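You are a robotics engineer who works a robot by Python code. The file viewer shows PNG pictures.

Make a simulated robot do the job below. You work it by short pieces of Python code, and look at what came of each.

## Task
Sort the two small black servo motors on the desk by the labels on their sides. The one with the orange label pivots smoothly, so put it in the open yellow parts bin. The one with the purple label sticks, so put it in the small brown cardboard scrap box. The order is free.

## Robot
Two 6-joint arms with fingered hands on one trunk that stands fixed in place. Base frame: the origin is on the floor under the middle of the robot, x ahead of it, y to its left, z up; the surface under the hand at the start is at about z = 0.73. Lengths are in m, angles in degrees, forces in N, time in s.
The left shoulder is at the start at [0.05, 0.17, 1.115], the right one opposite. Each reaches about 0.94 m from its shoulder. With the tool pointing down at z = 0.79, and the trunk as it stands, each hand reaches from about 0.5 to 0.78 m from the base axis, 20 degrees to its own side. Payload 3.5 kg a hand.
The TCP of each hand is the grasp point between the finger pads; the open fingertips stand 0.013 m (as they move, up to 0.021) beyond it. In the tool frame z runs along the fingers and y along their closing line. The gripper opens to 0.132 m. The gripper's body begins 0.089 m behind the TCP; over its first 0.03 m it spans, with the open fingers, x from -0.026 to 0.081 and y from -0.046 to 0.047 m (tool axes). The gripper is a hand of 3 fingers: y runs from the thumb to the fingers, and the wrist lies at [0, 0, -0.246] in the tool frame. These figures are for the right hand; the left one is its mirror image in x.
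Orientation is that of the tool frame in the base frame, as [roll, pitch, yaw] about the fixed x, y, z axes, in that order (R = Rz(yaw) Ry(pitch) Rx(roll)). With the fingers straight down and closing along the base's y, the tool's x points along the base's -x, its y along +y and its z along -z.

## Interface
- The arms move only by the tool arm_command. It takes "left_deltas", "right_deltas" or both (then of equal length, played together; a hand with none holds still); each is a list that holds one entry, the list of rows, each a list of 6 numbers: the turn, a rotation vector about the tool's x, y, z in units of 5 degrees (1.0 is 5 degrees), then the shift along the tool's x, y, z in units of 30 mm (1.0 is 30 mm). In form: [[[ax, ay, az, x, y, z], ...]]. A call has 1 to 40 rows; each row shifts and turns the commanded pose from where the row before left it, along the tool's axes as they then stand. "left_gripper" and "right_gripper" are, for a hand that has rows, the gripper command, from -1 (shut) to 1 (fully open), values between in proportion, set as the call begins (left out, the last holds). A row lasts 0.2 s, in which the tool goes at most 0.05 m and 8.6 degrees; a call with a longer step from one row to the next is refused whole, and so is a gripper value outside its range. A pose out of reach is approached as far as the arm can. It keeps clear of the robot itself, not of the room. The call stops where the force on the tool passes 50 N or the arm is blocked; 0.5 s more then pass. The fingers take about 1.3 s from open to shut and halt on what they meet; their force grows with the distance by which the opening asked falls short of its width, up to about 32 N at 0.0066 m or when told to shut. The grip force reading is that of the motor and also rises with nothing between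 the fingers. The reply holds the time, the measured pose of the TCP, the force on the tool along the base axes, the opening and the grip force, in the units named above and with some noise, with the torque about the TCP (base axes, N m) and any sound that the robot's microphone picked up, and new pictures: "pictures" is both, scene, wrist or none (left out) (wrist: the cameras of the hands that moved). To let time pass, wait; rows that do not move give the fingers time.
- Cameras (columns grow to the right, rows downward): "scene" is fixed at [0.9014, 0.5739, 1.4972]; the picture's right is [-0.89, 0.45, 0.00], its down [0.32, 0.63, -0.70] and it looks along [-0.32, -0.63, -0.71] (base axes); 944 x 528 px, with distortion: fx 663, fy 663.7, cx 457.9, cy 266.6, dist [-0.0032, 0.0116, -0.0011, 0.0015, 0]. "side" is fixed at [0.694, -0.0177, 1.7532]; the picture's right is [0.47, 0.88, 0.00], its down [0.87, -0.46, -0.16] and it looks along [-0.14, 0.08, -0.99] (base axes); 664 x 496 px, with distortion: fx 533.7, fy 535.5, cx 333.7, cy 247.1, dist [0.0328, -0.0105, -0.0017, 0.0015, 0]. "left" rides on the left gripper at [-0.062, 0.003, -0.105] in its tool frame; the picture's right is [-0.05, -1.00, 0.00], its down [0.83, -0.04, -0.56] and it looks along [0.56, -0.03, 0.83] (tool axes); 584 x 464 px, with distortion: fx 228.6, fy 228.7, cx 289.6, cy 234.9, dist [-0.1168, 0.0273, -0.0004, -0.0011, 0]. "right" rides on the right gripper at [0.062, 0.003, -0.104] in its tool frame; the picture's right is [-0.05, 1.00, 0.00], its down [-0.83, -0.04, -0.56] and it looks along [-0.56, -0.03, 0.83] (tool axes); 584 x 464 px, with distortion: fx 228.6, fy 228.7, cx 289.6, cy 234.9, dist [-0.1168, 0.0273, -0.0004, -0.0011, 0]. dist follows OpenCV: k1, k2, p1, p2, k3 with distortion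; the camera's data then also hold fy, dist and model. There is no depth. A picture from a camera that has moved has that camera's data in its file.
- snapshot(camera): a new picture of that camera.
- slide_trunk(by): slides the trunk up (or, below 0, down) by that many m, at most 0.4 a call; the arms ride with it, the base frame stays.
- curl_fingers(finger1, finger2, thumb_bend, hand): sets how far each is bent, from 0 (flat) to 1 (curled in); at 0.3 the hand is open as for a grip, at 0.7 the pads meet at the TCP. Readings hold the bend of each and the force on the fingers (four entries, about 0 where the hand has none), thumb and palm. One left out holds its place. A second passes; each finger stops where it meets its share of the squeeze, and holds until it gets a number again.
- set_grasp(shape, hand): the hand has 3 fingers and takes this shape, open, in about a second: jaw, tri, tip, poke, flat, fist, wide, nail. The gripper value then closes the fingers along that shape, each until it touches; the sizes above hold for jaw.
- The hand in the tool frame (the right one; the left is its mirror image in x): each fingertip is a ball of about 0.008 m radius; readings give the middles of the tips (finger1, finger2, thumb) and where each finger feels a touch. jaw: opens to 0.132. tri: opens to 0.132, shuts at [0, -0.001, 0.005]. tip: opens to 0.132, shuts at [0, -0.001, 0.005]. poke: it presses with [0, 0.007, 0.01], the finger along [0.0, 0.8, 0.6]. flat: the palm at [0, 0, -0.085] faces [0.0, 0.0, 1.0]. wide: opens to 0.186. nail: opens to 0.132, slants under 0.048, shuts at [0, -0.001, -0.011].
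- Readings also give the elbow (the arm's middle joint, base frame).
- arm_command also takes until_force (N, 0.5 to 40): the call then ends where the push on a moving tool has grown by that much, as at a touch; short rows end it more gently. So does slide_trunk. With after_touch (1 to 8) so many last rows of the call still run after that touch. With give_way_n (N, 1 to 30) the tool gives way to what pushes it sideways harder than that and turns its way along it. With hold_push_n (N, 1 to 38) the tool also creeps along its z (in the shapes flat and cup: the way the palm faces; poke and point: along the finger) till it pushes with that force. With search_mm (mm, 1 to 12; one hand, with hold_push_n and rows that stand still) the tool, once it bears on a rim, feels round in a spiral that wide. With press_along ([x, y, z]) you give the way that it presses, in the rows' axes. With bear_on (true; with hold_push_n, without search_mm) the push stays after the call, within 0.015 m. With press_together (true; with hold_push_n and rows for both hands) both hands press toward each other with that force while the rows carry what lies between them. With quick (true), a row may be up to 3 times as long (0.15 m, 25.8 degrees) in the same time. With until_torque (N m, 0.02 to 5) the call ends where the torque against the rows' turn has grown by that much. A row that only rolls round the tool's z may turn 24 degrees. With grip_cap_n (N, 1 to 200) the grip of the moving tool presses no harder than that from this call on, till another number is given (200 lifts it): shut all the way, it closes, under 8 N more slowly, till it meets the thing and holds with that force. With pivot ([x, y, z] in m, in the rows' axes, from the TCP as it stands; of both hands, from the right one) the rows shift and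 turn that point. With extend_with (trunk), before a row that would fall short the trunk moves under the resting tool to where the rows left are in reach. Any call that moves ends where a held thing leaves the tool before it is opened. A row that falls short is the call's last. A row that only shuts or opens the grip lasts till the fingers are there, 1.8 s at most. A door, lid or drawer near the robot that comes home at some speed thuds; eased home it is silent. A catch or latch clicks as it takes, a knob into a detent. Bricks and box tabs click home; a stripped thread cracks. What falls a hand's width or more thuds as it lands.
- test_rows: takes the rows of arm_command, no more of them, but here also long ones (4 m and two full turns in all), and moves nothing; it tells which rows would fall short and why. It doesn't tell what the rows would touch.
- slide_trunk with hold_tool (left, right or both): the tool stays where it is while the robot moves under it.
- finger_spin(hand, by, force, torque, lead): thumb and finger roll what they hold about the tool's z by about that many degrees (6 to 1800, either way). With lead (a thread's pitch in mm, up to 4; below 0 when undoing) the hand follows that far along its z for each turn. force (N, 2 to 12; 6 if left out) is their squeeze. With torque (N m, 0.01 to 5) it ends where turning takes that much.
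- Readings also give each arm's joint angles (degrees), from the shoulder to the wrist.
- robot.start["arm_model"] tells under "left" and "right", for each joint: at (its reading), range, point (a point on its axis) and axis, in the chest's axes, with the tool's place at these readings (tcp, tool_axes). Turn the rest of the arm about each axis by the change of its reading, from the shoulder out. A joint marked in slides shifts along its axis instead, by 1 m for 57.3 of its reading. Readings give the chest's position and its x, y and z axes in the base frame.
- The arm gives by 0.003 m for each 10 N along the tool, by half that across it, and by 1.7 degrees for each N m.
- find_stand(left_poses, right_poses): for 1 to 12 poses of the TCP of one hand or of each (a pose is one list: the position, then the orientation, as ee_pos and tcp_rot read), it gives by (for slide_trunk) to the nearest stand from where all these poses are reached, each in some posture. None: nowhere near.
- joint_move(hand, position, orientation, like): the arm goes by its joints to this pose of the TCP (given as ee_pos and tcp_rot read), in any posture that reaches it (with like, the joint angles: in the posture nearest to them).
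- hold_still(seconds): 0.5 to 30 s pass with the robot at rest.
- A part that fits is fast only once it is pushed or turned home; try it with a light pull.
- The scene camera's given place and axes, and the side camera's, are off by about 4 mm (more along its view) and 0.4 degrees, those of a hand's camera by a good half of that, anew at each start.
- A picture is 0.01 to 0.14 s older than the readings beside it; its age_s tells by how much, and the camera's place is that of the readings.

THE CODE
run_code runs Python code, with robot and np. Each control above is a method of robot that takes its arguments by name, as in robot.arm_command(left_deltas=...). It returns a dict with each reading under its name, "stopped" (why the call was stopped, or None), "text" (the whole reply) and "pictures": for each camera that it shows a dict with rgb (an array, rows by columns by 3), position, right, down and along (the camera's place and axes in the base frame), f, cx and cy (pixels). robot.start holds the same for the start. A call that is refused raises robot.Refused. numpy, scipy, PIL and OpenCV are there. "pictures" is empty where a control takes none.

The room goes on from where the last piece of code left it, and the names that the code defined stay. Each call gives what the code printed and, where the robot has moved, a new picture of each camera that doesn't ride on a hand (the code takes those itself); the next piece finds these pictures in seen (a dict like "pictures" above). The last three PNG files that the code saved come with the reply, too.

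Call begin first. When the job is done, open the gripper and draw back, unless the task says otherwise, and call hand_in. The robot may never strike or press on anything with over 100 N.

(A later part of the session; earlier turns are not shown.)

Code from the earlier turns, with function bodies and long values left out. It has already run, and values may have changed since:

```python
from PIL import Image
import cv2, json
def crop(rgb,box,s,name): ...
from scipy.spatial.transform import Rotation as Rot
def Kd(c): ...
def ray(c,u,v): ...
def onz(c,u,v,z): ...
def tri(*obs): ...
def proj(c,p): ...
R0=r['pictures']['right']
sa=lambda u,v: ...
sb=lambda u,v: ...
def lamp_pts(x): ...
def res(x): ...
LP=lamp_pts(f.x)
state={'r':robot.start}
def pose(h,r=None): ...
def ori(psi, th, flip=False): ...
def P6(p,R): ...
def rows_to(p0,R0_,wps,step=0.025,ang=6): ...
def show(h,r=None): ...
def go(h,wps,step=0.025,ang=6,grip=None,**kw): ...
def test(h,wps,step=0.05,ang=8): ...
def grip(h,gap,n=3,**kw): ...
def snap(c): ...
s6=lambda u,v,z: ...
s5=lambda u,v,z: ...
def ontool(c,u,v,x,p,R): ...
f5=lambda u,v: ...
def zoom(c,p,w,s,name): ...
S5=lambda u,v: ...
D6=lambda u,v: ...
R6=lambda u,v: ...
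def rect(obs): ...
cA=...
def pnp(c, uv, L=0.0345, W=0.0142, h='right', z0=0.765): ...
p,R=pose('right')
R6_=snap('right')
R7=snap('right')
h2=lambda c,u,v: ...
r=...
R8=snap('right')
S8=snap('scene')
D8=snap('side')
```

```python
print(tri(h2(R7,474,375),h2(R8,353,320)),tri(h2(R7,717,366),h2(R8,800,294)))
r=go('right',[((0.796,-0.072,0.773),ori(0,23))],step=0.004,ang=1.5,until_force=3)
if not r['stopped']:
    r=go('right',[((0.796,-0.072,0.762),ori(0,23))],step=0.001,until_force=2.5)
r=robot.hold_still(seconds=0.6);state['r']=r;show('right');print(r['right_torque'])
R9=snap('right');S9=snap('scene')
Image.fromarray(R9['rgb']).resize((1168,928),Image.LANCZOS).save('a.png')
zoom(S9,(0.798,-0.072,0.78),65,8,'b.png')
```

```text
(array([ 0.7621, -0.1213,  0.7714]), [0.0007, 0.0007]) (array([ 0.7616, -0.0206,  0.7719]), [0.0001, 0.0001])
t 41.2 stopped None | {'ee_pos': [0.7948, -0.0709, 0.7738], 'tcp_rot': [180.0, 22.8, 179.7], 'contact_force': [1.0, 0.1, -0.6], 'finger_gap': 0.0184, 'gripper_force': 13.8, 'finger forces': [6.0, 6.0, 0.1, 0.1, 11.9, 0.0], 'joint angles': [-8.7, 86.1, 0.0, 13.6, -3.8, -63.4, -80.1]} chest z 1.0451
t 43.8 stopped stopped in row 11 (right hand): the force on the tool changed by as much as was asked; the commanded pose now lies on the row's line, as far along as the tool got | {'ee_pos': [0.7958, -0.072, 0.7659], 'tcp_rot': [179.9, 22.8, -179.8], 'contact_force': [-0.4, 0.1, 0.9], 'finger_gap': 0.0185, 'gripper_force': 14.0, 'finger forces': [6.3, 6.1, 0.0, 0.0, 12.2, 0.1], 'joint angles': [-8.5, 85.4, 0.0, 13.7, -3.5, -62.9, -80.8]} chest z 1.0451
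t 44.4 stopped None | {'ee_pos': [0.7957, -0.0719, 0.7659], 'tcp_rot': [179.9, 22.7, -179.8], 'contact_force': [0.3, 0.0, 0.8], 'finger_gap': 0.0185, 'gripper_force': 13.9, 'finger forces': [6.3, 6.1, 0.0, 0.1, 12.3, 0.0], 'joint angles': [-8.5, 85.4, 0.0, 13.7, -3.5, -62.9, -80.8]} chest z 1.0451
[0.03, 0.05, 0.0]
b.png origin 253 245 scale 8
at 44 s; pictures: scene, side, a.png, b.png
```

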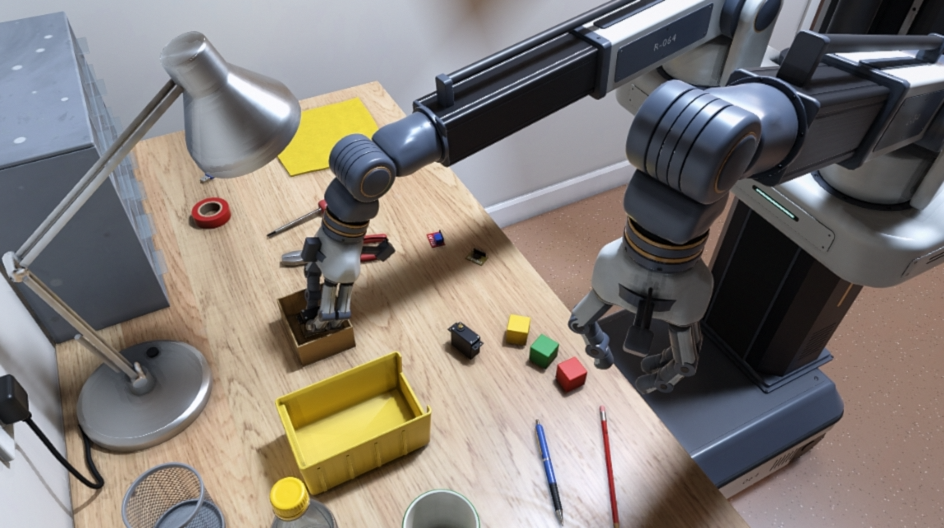

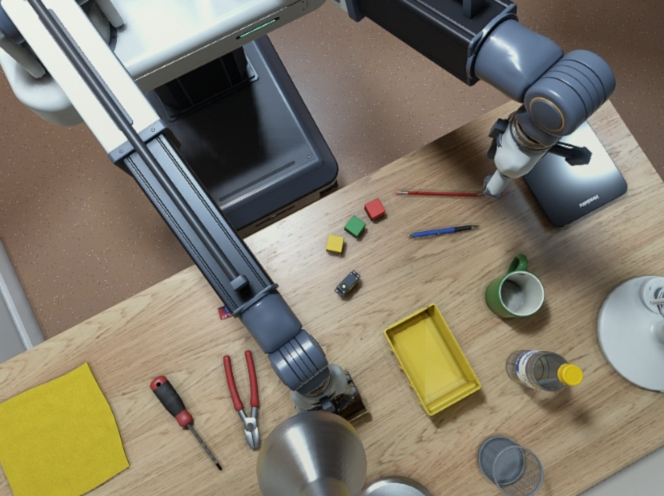

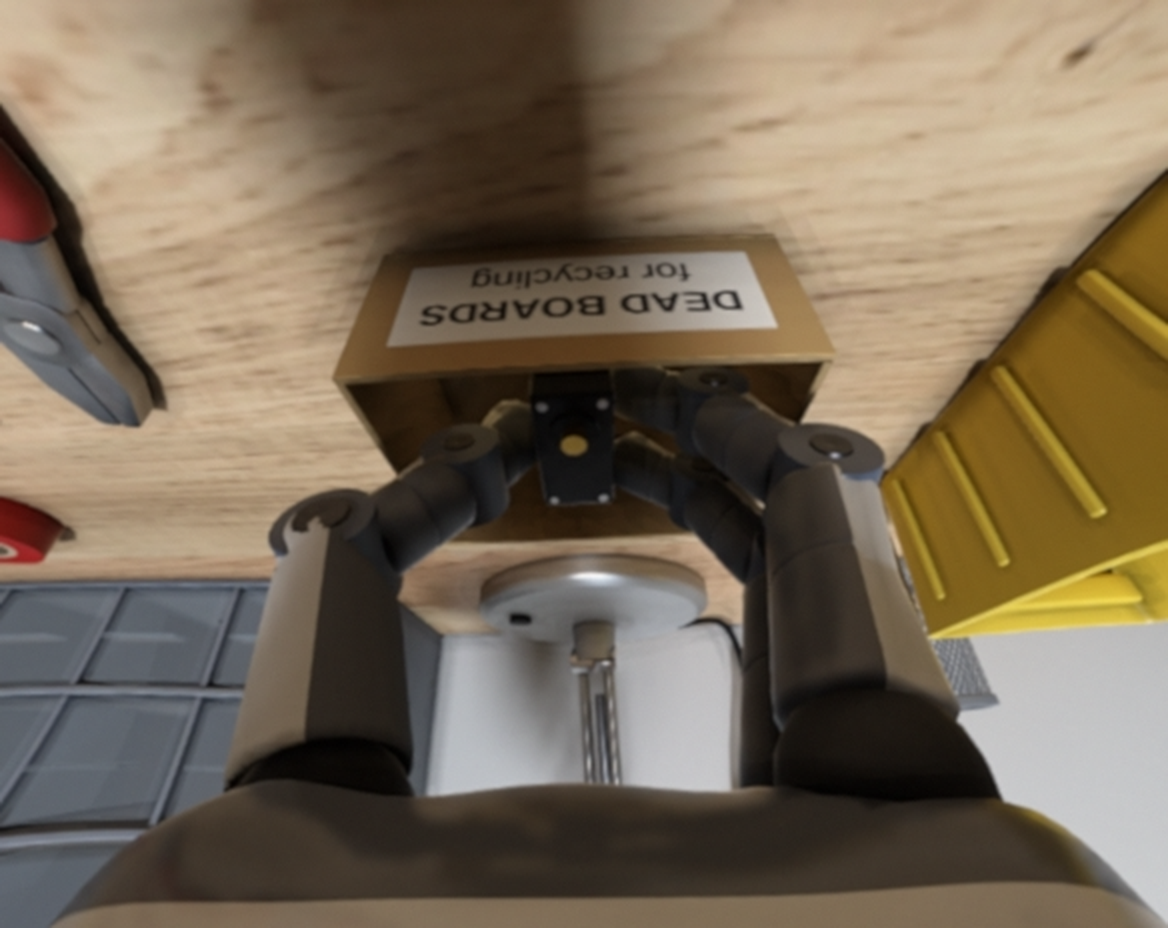

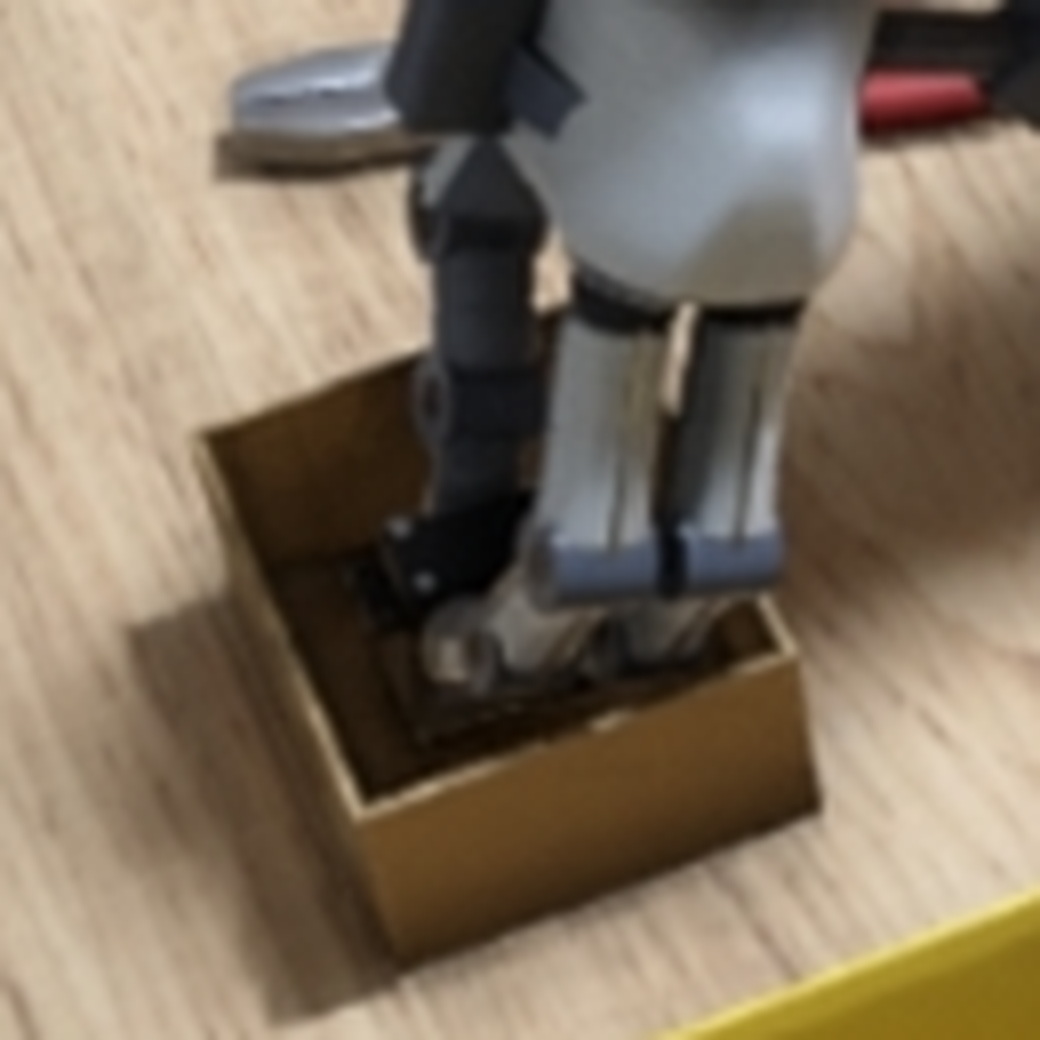

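```python
r=grip('right',0.028,n=5)
if r['right_finger_gap']>0.023 and max(r['right_finger forces'])<1:
    r=go('right',[((0.790,-0.072,0.790),ori(0,27)),((0.775,-0.072,0.812),ori(0,31))],step=0.005,ang=2,until_force=3)
    if not r['stopped']:
        r=go('right',[((0.70,-0.08,0.86),ori(0,25))],step=0.015,ang=3)
R10=snap('right');S10=snap('scene')
Image.fromarray(R10['rgb']).resize((1168,928),Image.LANCZOS).save('a.png')
zoom(S10,(0.798,-0.072,0.78),65,8,'b.png')
```

```text
t 46.1 stopped None | {'ee_pos': [0.7959, -0.0719, 0.7656], 'tcp_rot': [179.9, 22.8, -179.7], 'contact_force': [-0.4, -0.2, 0.6], 'finger_gap': 0.0289, 'gripper_force': 0.0, 'finger forces': [0.0, 0.0, 0.1, 0.1, 0.1, 0.0], 'joint angles': [-8.5, 85.4, 0.0, 13.7, -3.5, -62.8, -80.8]} chest z 1.0451
t 49.0 stopped None | {'ee_pos': [0.7753, -0.0721, 0.8126], 'tcp_rot': [180.0, 31.4, 179.8], 'contact_force': [-0.1, 0.0, 0.5], 'finger_gap': 0.0289, 'gripper_force': 0.1, 'finger forces': [0.0, 0.0, 0.0, 0.0, 0.0, 0.0], 'joint angles': [-9.4, 87.9, 0.0, 10.5, -5.9, -56.9, -78.6]} chest z 1.0451
t 50.7 stopped None | {'ee_pos': [0.6993, -0.0811, 0.8606], 'tcp_rot': [179.7, 25.2, -179.8], 'contact_force': [-0.9, -0.2, 0.0], 'finger_gap': 0.0289, 'gripper_force': 0.1, 'finger forces': [0.1, 0.0, 0.1, 0.0, 0.0, 0.0], 'joint angles': [-9.2, 93.9, 0.0, 7.5, -3.8, -68.9, -80.5]} chest z 1.0451
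b.png origin 253 245 scale 8
at 51 s; pictures: scene, side, a.png, b.png
```

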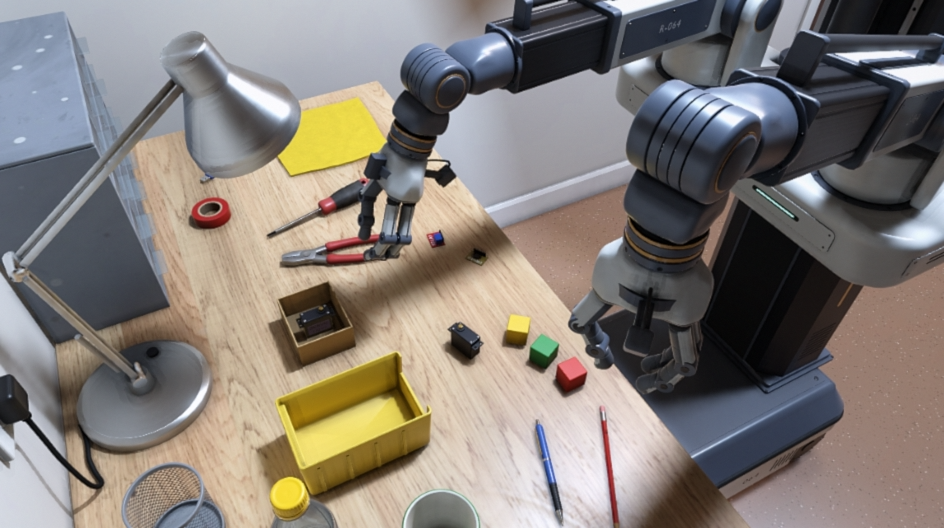

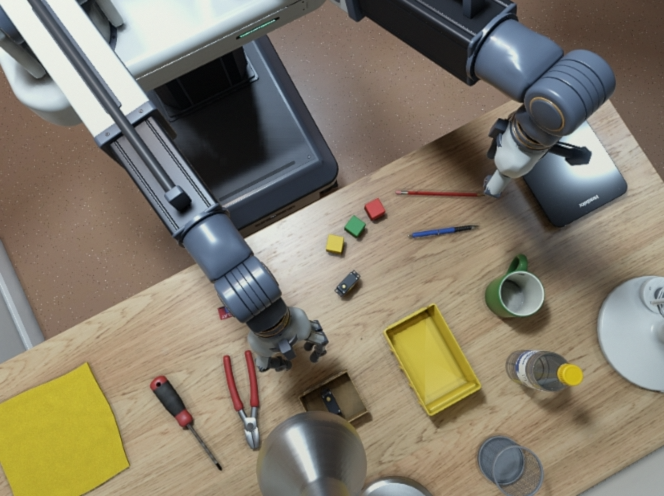

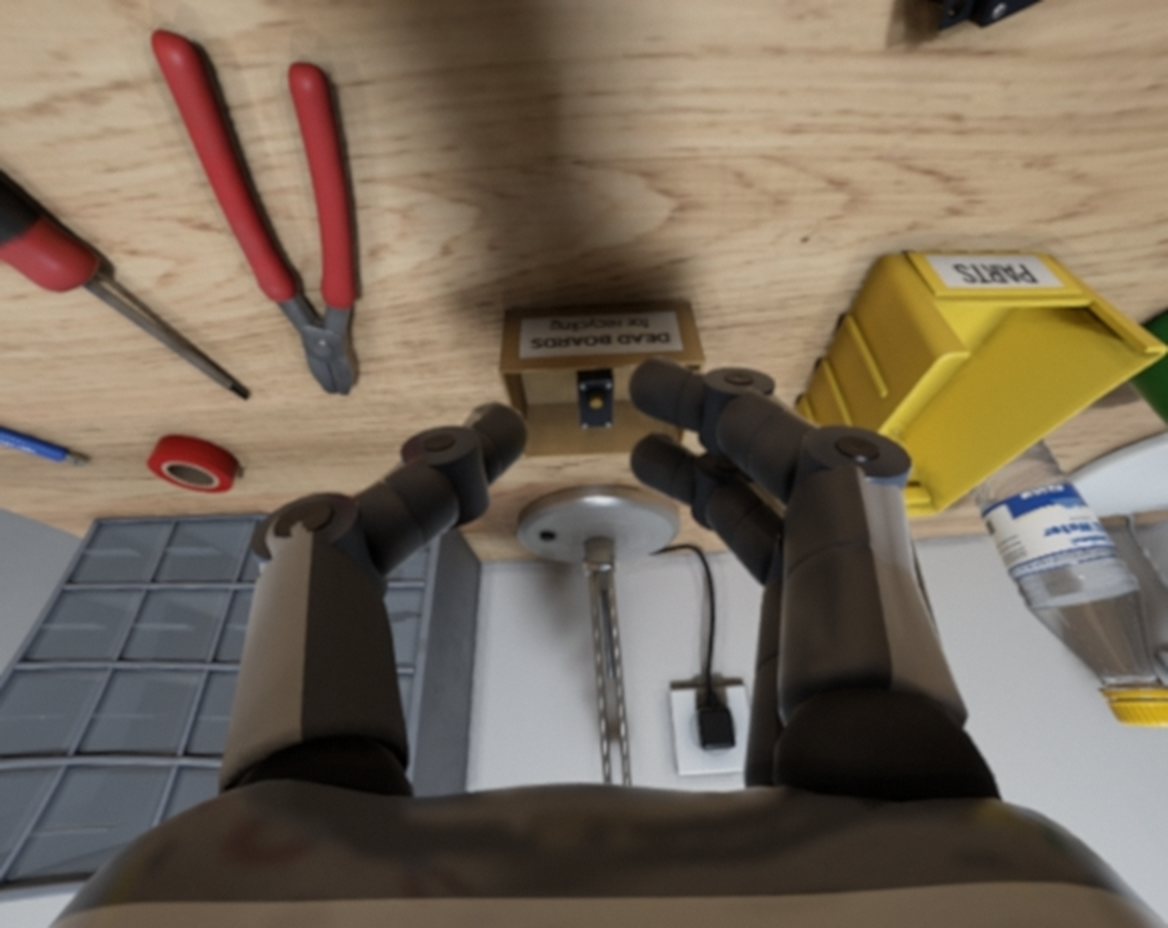

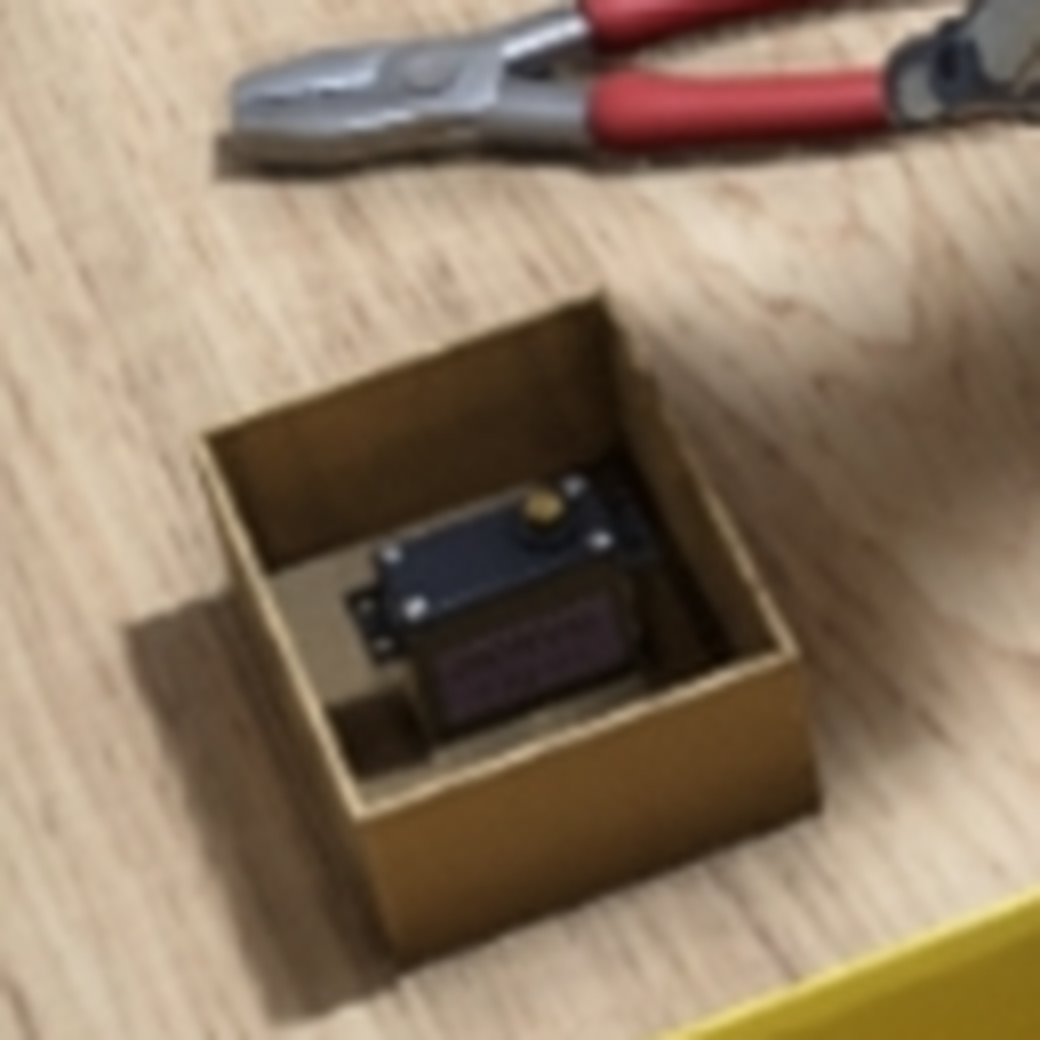

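```python
print('front wall right end',tri(h2(R10,936,298),sa(567,432),h2(R6_,878,410),h2(R7,1000,292)))
print('front post top right',tri(h2(R10,966,354),h2(R7,1036,369),sa(566,365)))
print('near left top',tri(h2(R10,1162,349),h2(R6_,1053,460)))
print('far right top',tri(h2(R8,905,570),h2(R9,932,637),sb(762,502)))
go('right',[((0.56,-0.27,0.93),ori(0,0))],grip=1)
Ra=ori(-71.8,0)
wp=[((0.60,0.15,0.90),ori(-30,0)),((0.6204,0.053,0.815),Ra)]
t=test('left',wp+[((0.6204,0.052,0.76),Ra)])
if 'every row' in t['text']:
    go('left',wp,grip=0.05/0.066-1)
    L1=snap('left')
    Image.fromarray(L1['rgb']).resize((1168,928),Image.LANCZOS).save('a.png')
    zA3=zoom(L1,cA,60,8,'b.png')
```

```text
front wall right end (array([0.7267, 0.0787, 0.7686]), [0.0022, 0.0075, 0.0049, 0.0015])
front post top right (array([0.7276, 0.0757, 0.8043]), [0.0023, 0.0013, 0.0035])
near left top (array([0.7271, 0.1675, 0.8022]), [0.0008, 0.0008])
far right top (array([0.8882, 0.0669, 0.8025]), [0.0018, 0.0017, 0.0027])
t 53.2 stopped None | {'ee_pos': [0.5603, -0.2698, 0.93], 'tcp_rot': [-179.9, 0.1, -180.0], 'contact_force': [-0.7, -0.2, 0.6], 'finger_gap': 0.1312, 'gripper_force': 0.0, 'finger forces': [0.0, 0.0, 0.0, 0.1, 0.0, 0.1], 'joint angles': [10.9, 104.3, 0.0, 6.6, -0.1, -104.2, -100.8]} chest z 1.0451
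every row is in reach
left fingertips at the last pose, as now bent (base frame): [[0.643, 0.048, 0.753], [0.636, 0.07, 0.753], [0.601, 0.046, 0.755]]
t 57.4 stopped None | {'ee_pos': [0.6214, 0.0508, 0.8136], 'tcp_rot': [179.8, -0.1, 108.1], 'contact_force': [-0.4, -0.6, -0.1], 'finger_gap': 0.0489, 'gripper_force': 0.0, 'finger forces': [0.0, 0.1, 0.1, 0.1, 0.0, 0.1], 'joint angles': [-11.7, 91.4, 0.0, 9.3, -0.1, -91.2, 29.8]} chest z 1.0452
b.png origin 230 126 scale 8
at 57 s; pictures: scene, side, a.png, b.png
```

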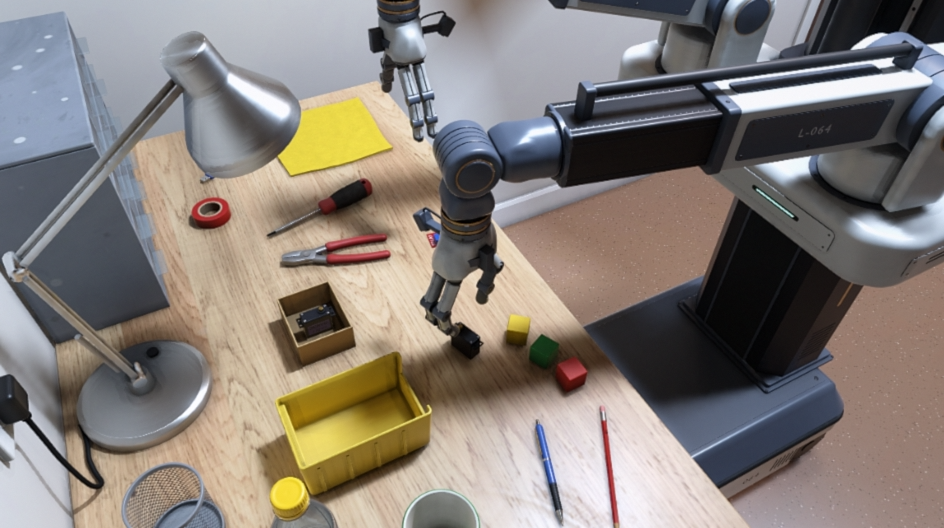

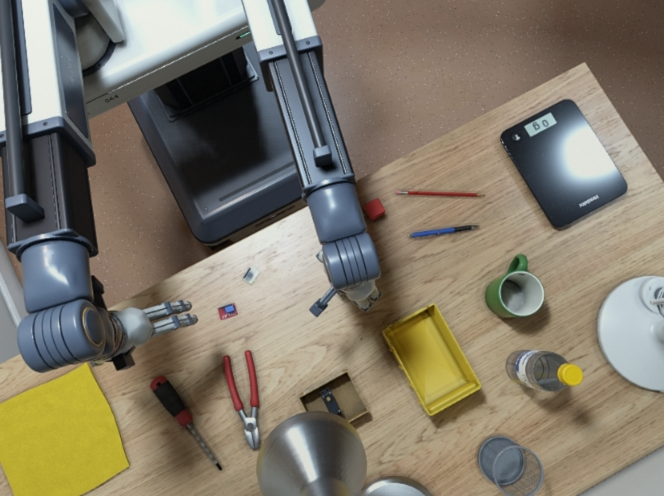

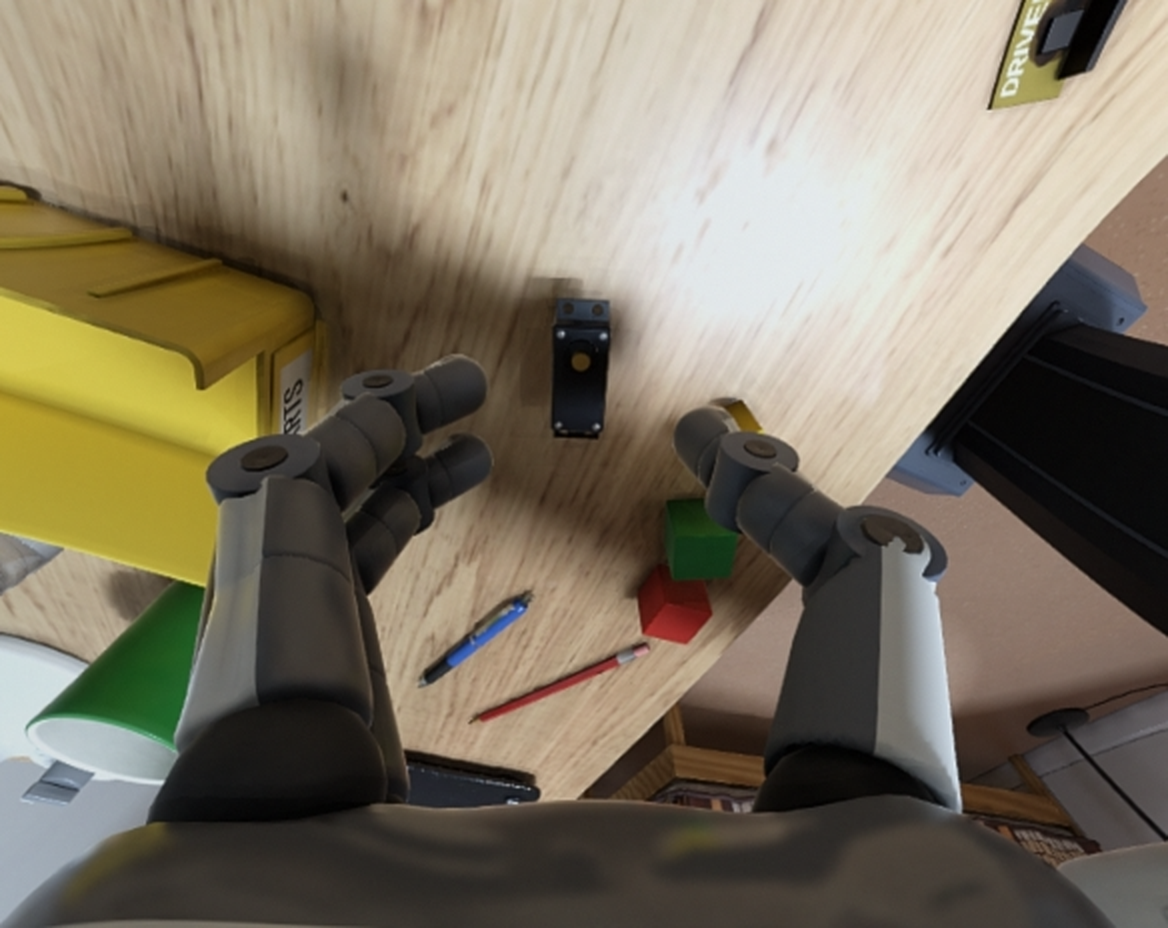

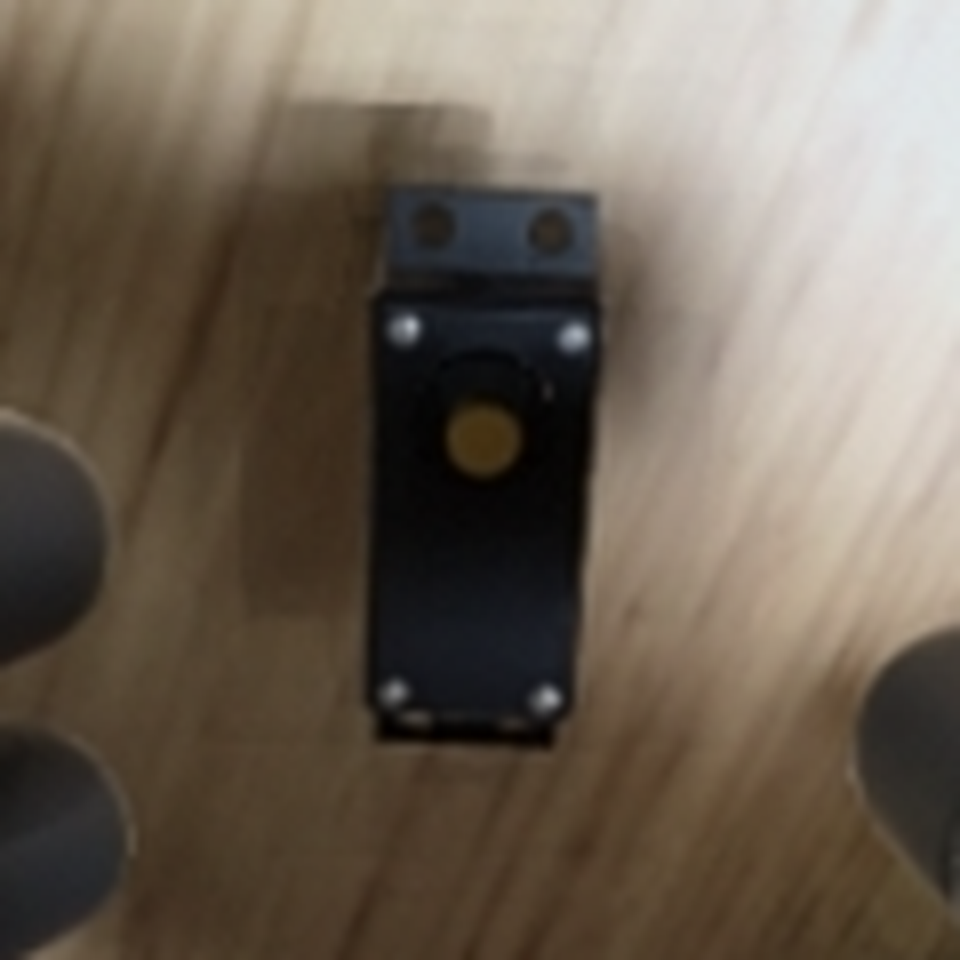

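```python
uv=[zA3(*q)[1:] for q in[(574,336),(405,328),(546,697),(394,692)]]
c=pnp(L1,uv,h='left')
print(np.mean([onz(L1,*q,0.7645) for q in uv],0))
def lean(ph,psi=-90): return Rot.from_euler('y',-ph,degrees=True)*ori(psi,0)
test('left',[((0.62,0.05,0.86),Ra),((0.70,0.117,0.86),lean(15)),((0.795,0.117,0.84),lean(15)),((0.795,0.117,0.762),lean(15))])
p,R=pose('left')
a=np.array(Image.fromarray(L1['rgb']).crop((190,160,400,270)).resize((1260,660),Image.LANCZOS))
for t_ in state['r']['left_fingertips']:
    cc=p+R.apply(t_);n=cc-L1['position'];n/=np.linalg.norm(n);e1=np.cross(n,[0,0,1]);e1/=np.linalg.norm(e1);e2=np.cross(n,e1)
    for ph in np.linspace(0,6.28,40):
        u,v=proj(L1,cc+0.008*(e1*np.cos(ph)+e2*np.sin(ph)))[0]
        cv2.circle(a,(int((u+.5-190)*6),int((v+.5-160)*6)),2,(0,255,0),-1)
Image.fromarray(a).save('b.png')
pg=np.array([c[0],c[1],0.7615])
go('left',[(pg,Ra)],step=0.005,until_force=4,grip=0.044/0.066-1)
L2=snap('left');p,R=pose('left')
zA4=zoom(L2,p+R.apply([0,0,.005]),90,6,'a.png')
```

```text
centre [0.6204 0.0531 0.7662] heading 108.2 tool [ 0.0024 -0.0004  0.0474]
[0.62013509 0.05379153 0.7645    ]
every row is in reach
left fingertips at the last pose, as now bent (base frame): [[0.828, 0.109, 0.764], [0.828, 0.133, 0.764], [0.763, 0.12, 0.749]]
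t 60.0 stopped None | {'ee_pos': [0.6201, 0.0533, 0.7619], 'tcp_rot': [-179.8, 0.4, 108.2], 'contact_force': [-0.1, 0.0, -0.2], 'finger_gap': 0.0434, 'gripper_force': 0.1, 'finger forces': [0.1, 0.0, 0.0, 0.1, 0.1, 0.1], 'joint angles': [-11.3, 86.4, 0.0, 9.3, 0.4, -86.4, 29.4]} chest z 1.0452
a.png origin 199 125 scale 6
at 60 s; pictures: scene, side, b.png, a.png
```

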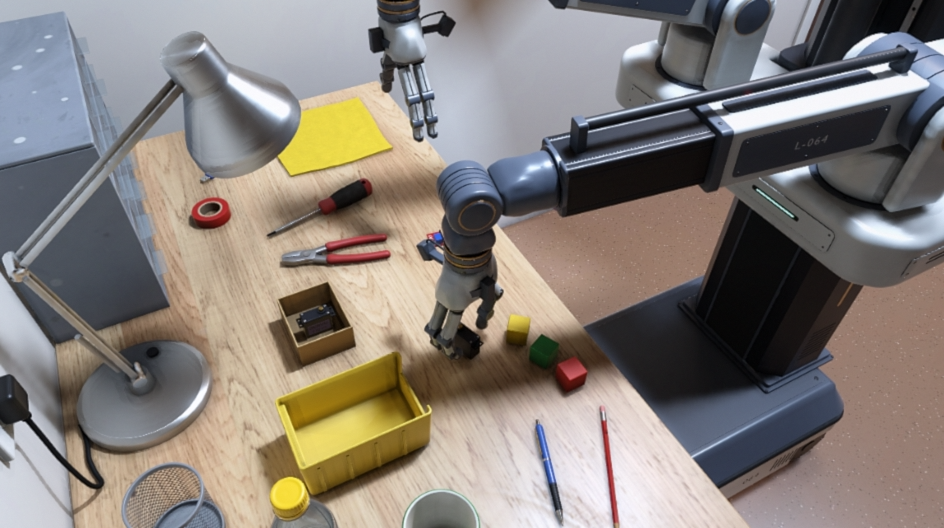

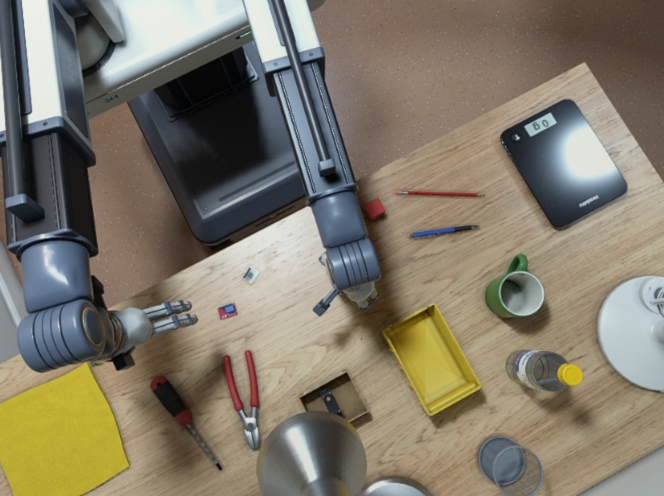

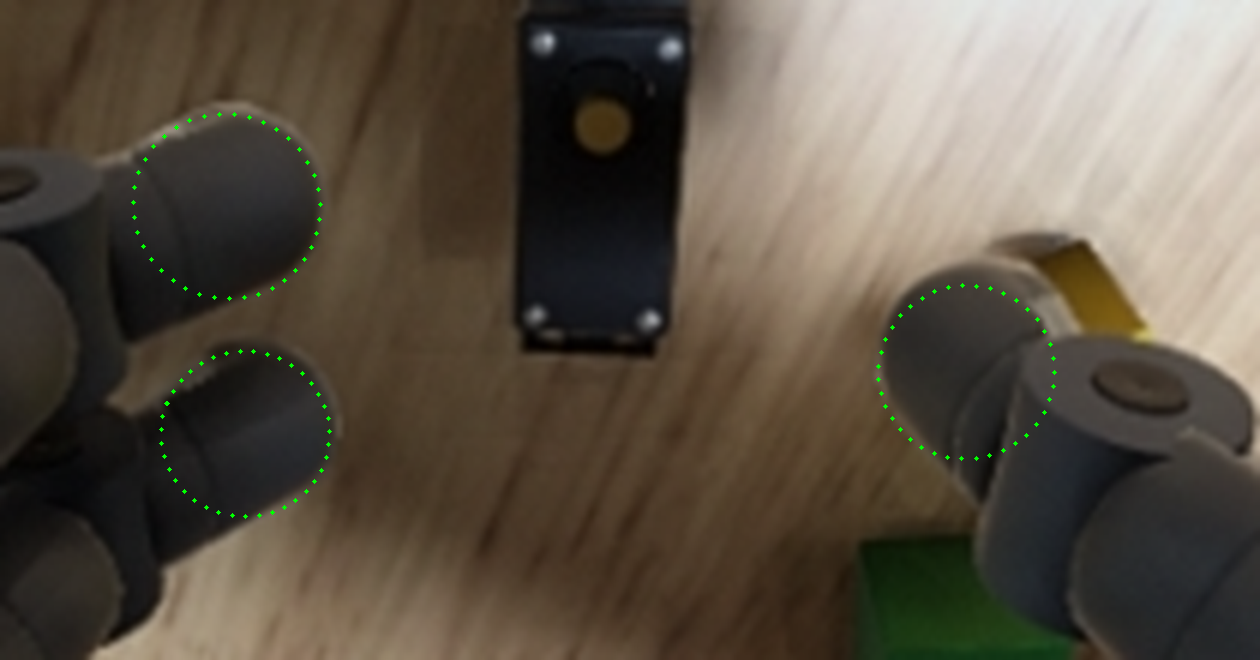

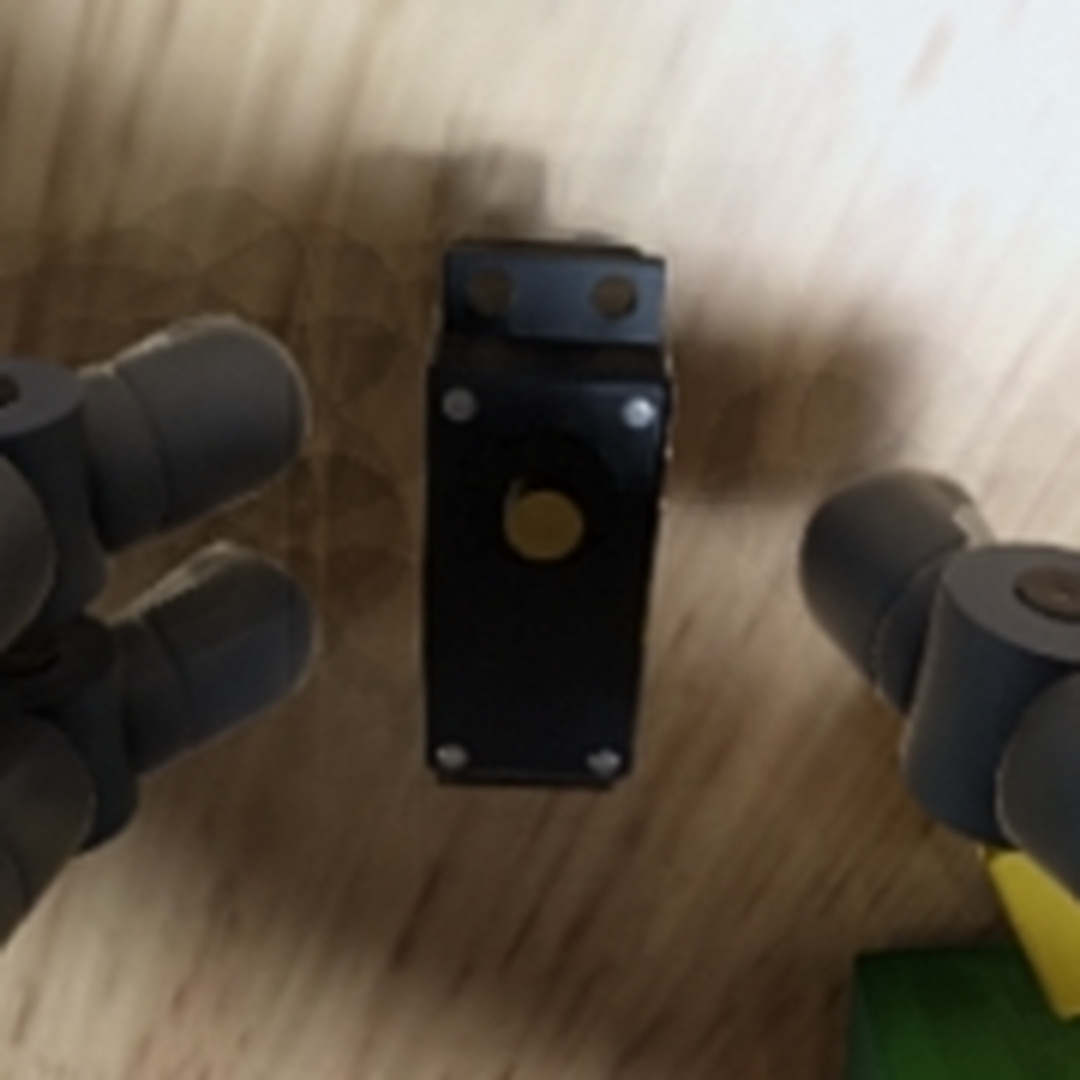

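```python
pnp(L2,[zA4(*q)[1:] for q in[(638,411),(459,404),(604,762),(450,756)]],h='left')
grip('left',0.028,n=2,grip_cap_n=14)
grip('left',0,n=5,grip_cap_n=14)
p,R=pose('left')
go('left',[(p+[0,0,0.035],R)],step=0.008)
L3=snap('left');S11=snap('scene');p,R=pose('left')
zoom(L3,p+R.apply([0,0,.005]),90,6,'a.png');zoom(S11,p,60,8,'b.png')
```

```text
centre [0.6208 0.0528 0.767 ] heading 108.0 tool [-0.0008  0.0005 -0.0051]
t 61.3 stopped None | {'ee_pos': [0.62, 0.0532, 0.762], 'tcp_rot': [-179.8, 0.4, 108.2], 'contact_force': [0.6, 0.4, -0.6], 'finger_gap': 0.0274, 'gripper_force': 0.0, 'finger forces': [0.0, 0.0, 0.0, 0.0, 0.1, 0.0], 'joint angles': [-11.3, 86.4, 0.0, 9.3, 0.4, -86.4, 29.5]} chest z 1.0452
t 63.0 stopped None | {'ee_pos': [0.62, 0.0532, 0.7618], 'tcp_rot': [-179.8, 0.4, 108.2], 'contact_force': [-0.9, 0.1, 0.0], 'finger_gap': 0.0171, 'gripper_force': 14.0, 'finger forces': [5.9, 5.9, 0.0, 0.0, 11.8, 0.0], 'joint angles': [-11.3, 86.4, 0.0, 9.3, 0.4, -86.3, 29.5]} chest z 1.0452
t 64.4 stopped None | {'ee_pos': [0.6199, 0.0557, 0.7978], 'tcp_rot': [-179.8, 0.4, 108.2], 'contact_force': [0.1, -0.7, 0.5], 'finger_gap': 0.0171, 'gripper_force': 14.2, 'finger forces': [5.9, 5.9, 0.0, 0.0, 11.8, 0.1], 'joint angles': [-11.2, 89.9, 0.0, 9.2, 0.4, -89.8, 29.4]} chest z 1.0452
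a.png origin 199 125 scale 6
b.png origin 410 260 scale 8
at 64 s; pictures: scene, side, a.png, b.png
```

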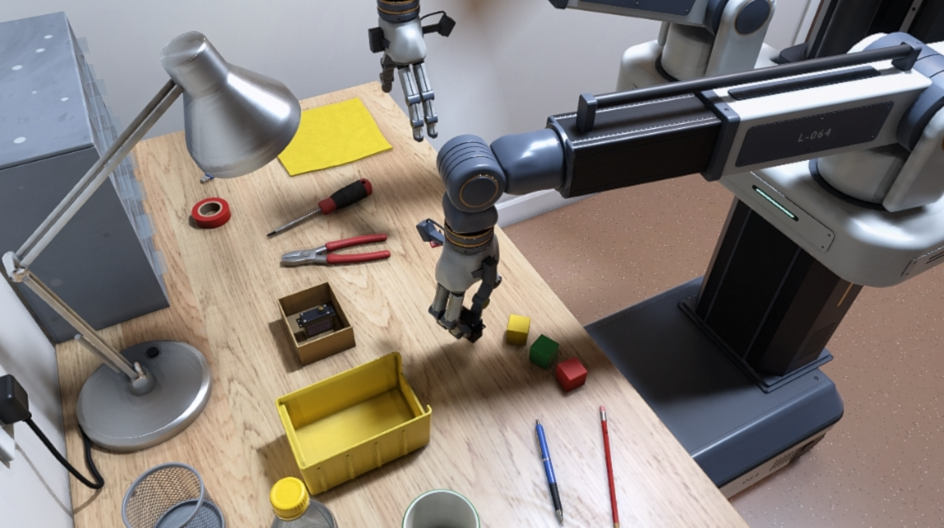

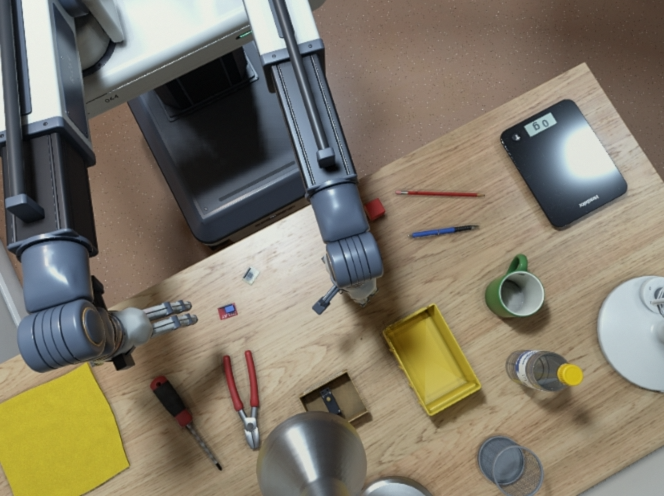

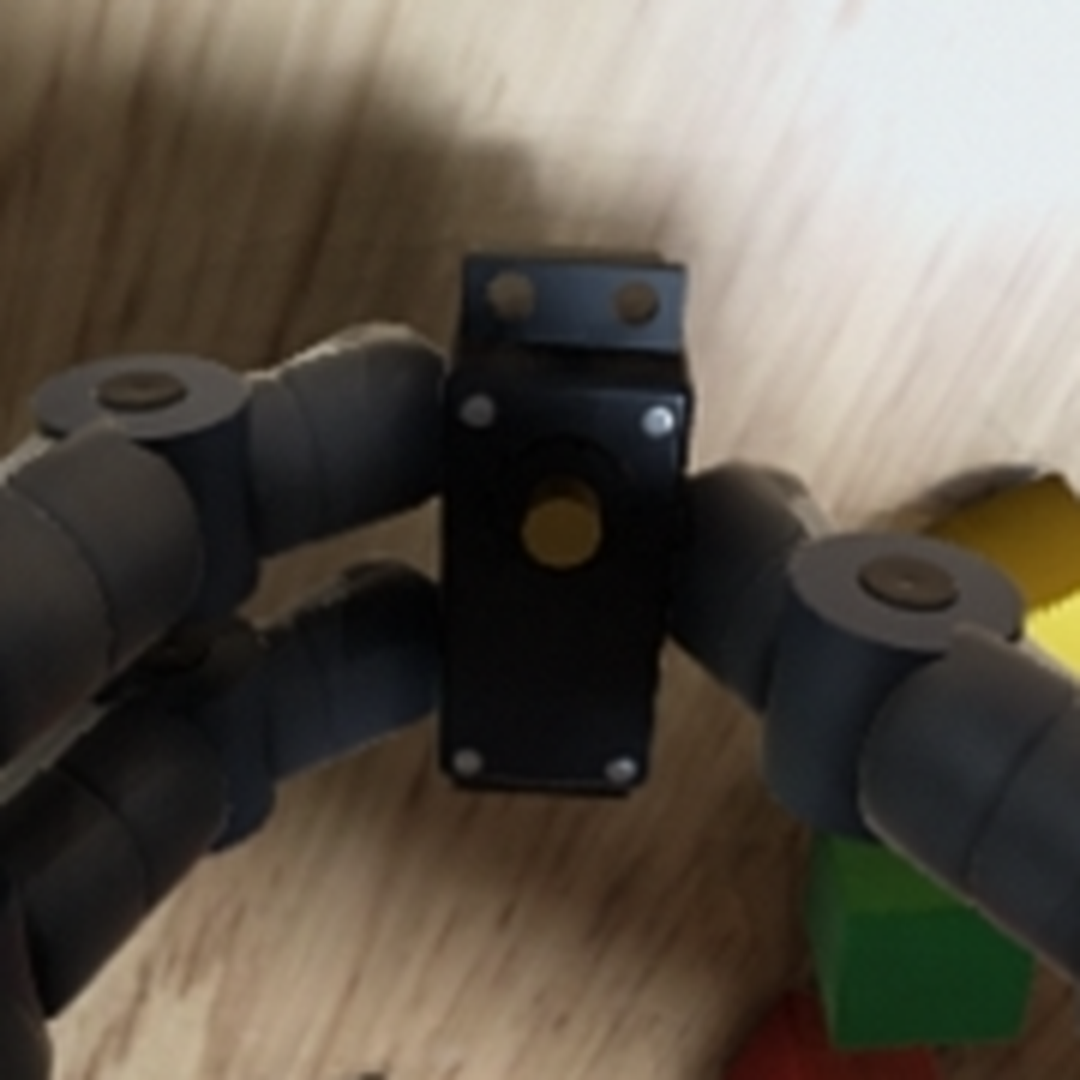

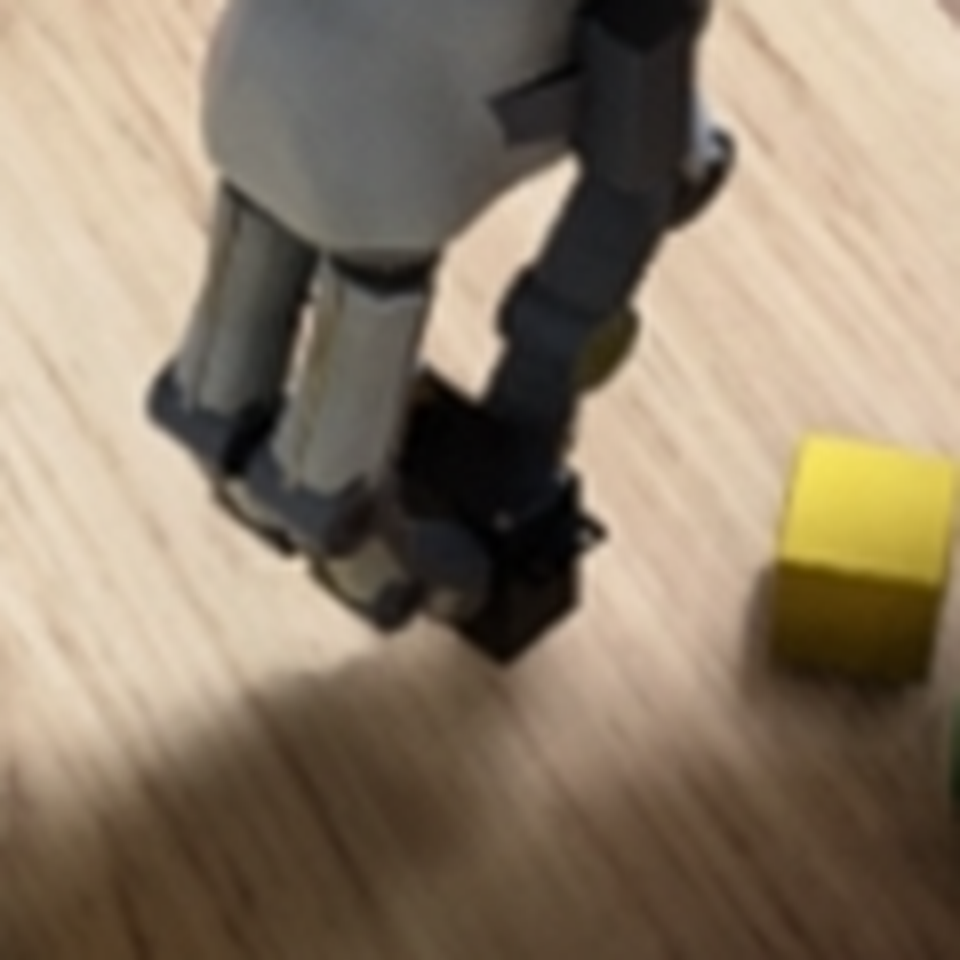

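```python
p,R=pose('left')
r=go('left',[((p[0],p[1],0.86),R),((0.70,0.117,0.865),lean(15)),((0.796,0.117,0.855),lean(15))],step=0.015,ang=3)
if not r['stopped']:
    r=go('left',[((0.797,0.117,0.785),lean(15))],step=0.005,until_force=3)
L4=snap('left');S12=snap('scene');D12=snap('side');p,R=pose('left')
Image.fromarray(L4['rgb']).resize((1168,928),Image.LANCZOS).save('a.png')
zoom(S12,p,100,5,'b.png');zoom(D12,p,70,7,'c.png')
```

```text
t 68.7 stopped None | {'ee_pos': [0.7973, 0.1179, 0.8524], 'tcp_rot': [165.1, -0.4, 90.1], 'contact_force': [-0.3, -0.4, -1.0], 'finger_gap': 0.0171, 'gripper_force': 14.3, 'finger forces': [5.9, 6.0, 0.1, 0.0, 11.9, 0.0], 'joint angles': [-4.5, 93.9, 0.0, 15.2, -1.6, -79.0, 4.7]} chest z 1.0452
t 71.9 stopped None | {'ee_pos': [0.7956, 0.1153, 0.7888], 'tcp_rot': [164.9, 0.0, 90.1], 'contact_force': [-0.4, -1.2, -1.0], 'finger_gap': 0.0171, 'gripper_force': 14.1, 'finger forces': [5.9, 6.0, 0.0, 0.1, 11.9, 0.1], 'joint angles': [-4.5, 88.4, 0.0, 15.1, -1.3, -73.3, 4.9]} chest z 1.0452
b.png origin 267 306 scale 5
c.png origin 357 280 scale 7
at 72 s; pictures: scene, side, a.png, b.png, c.png
```

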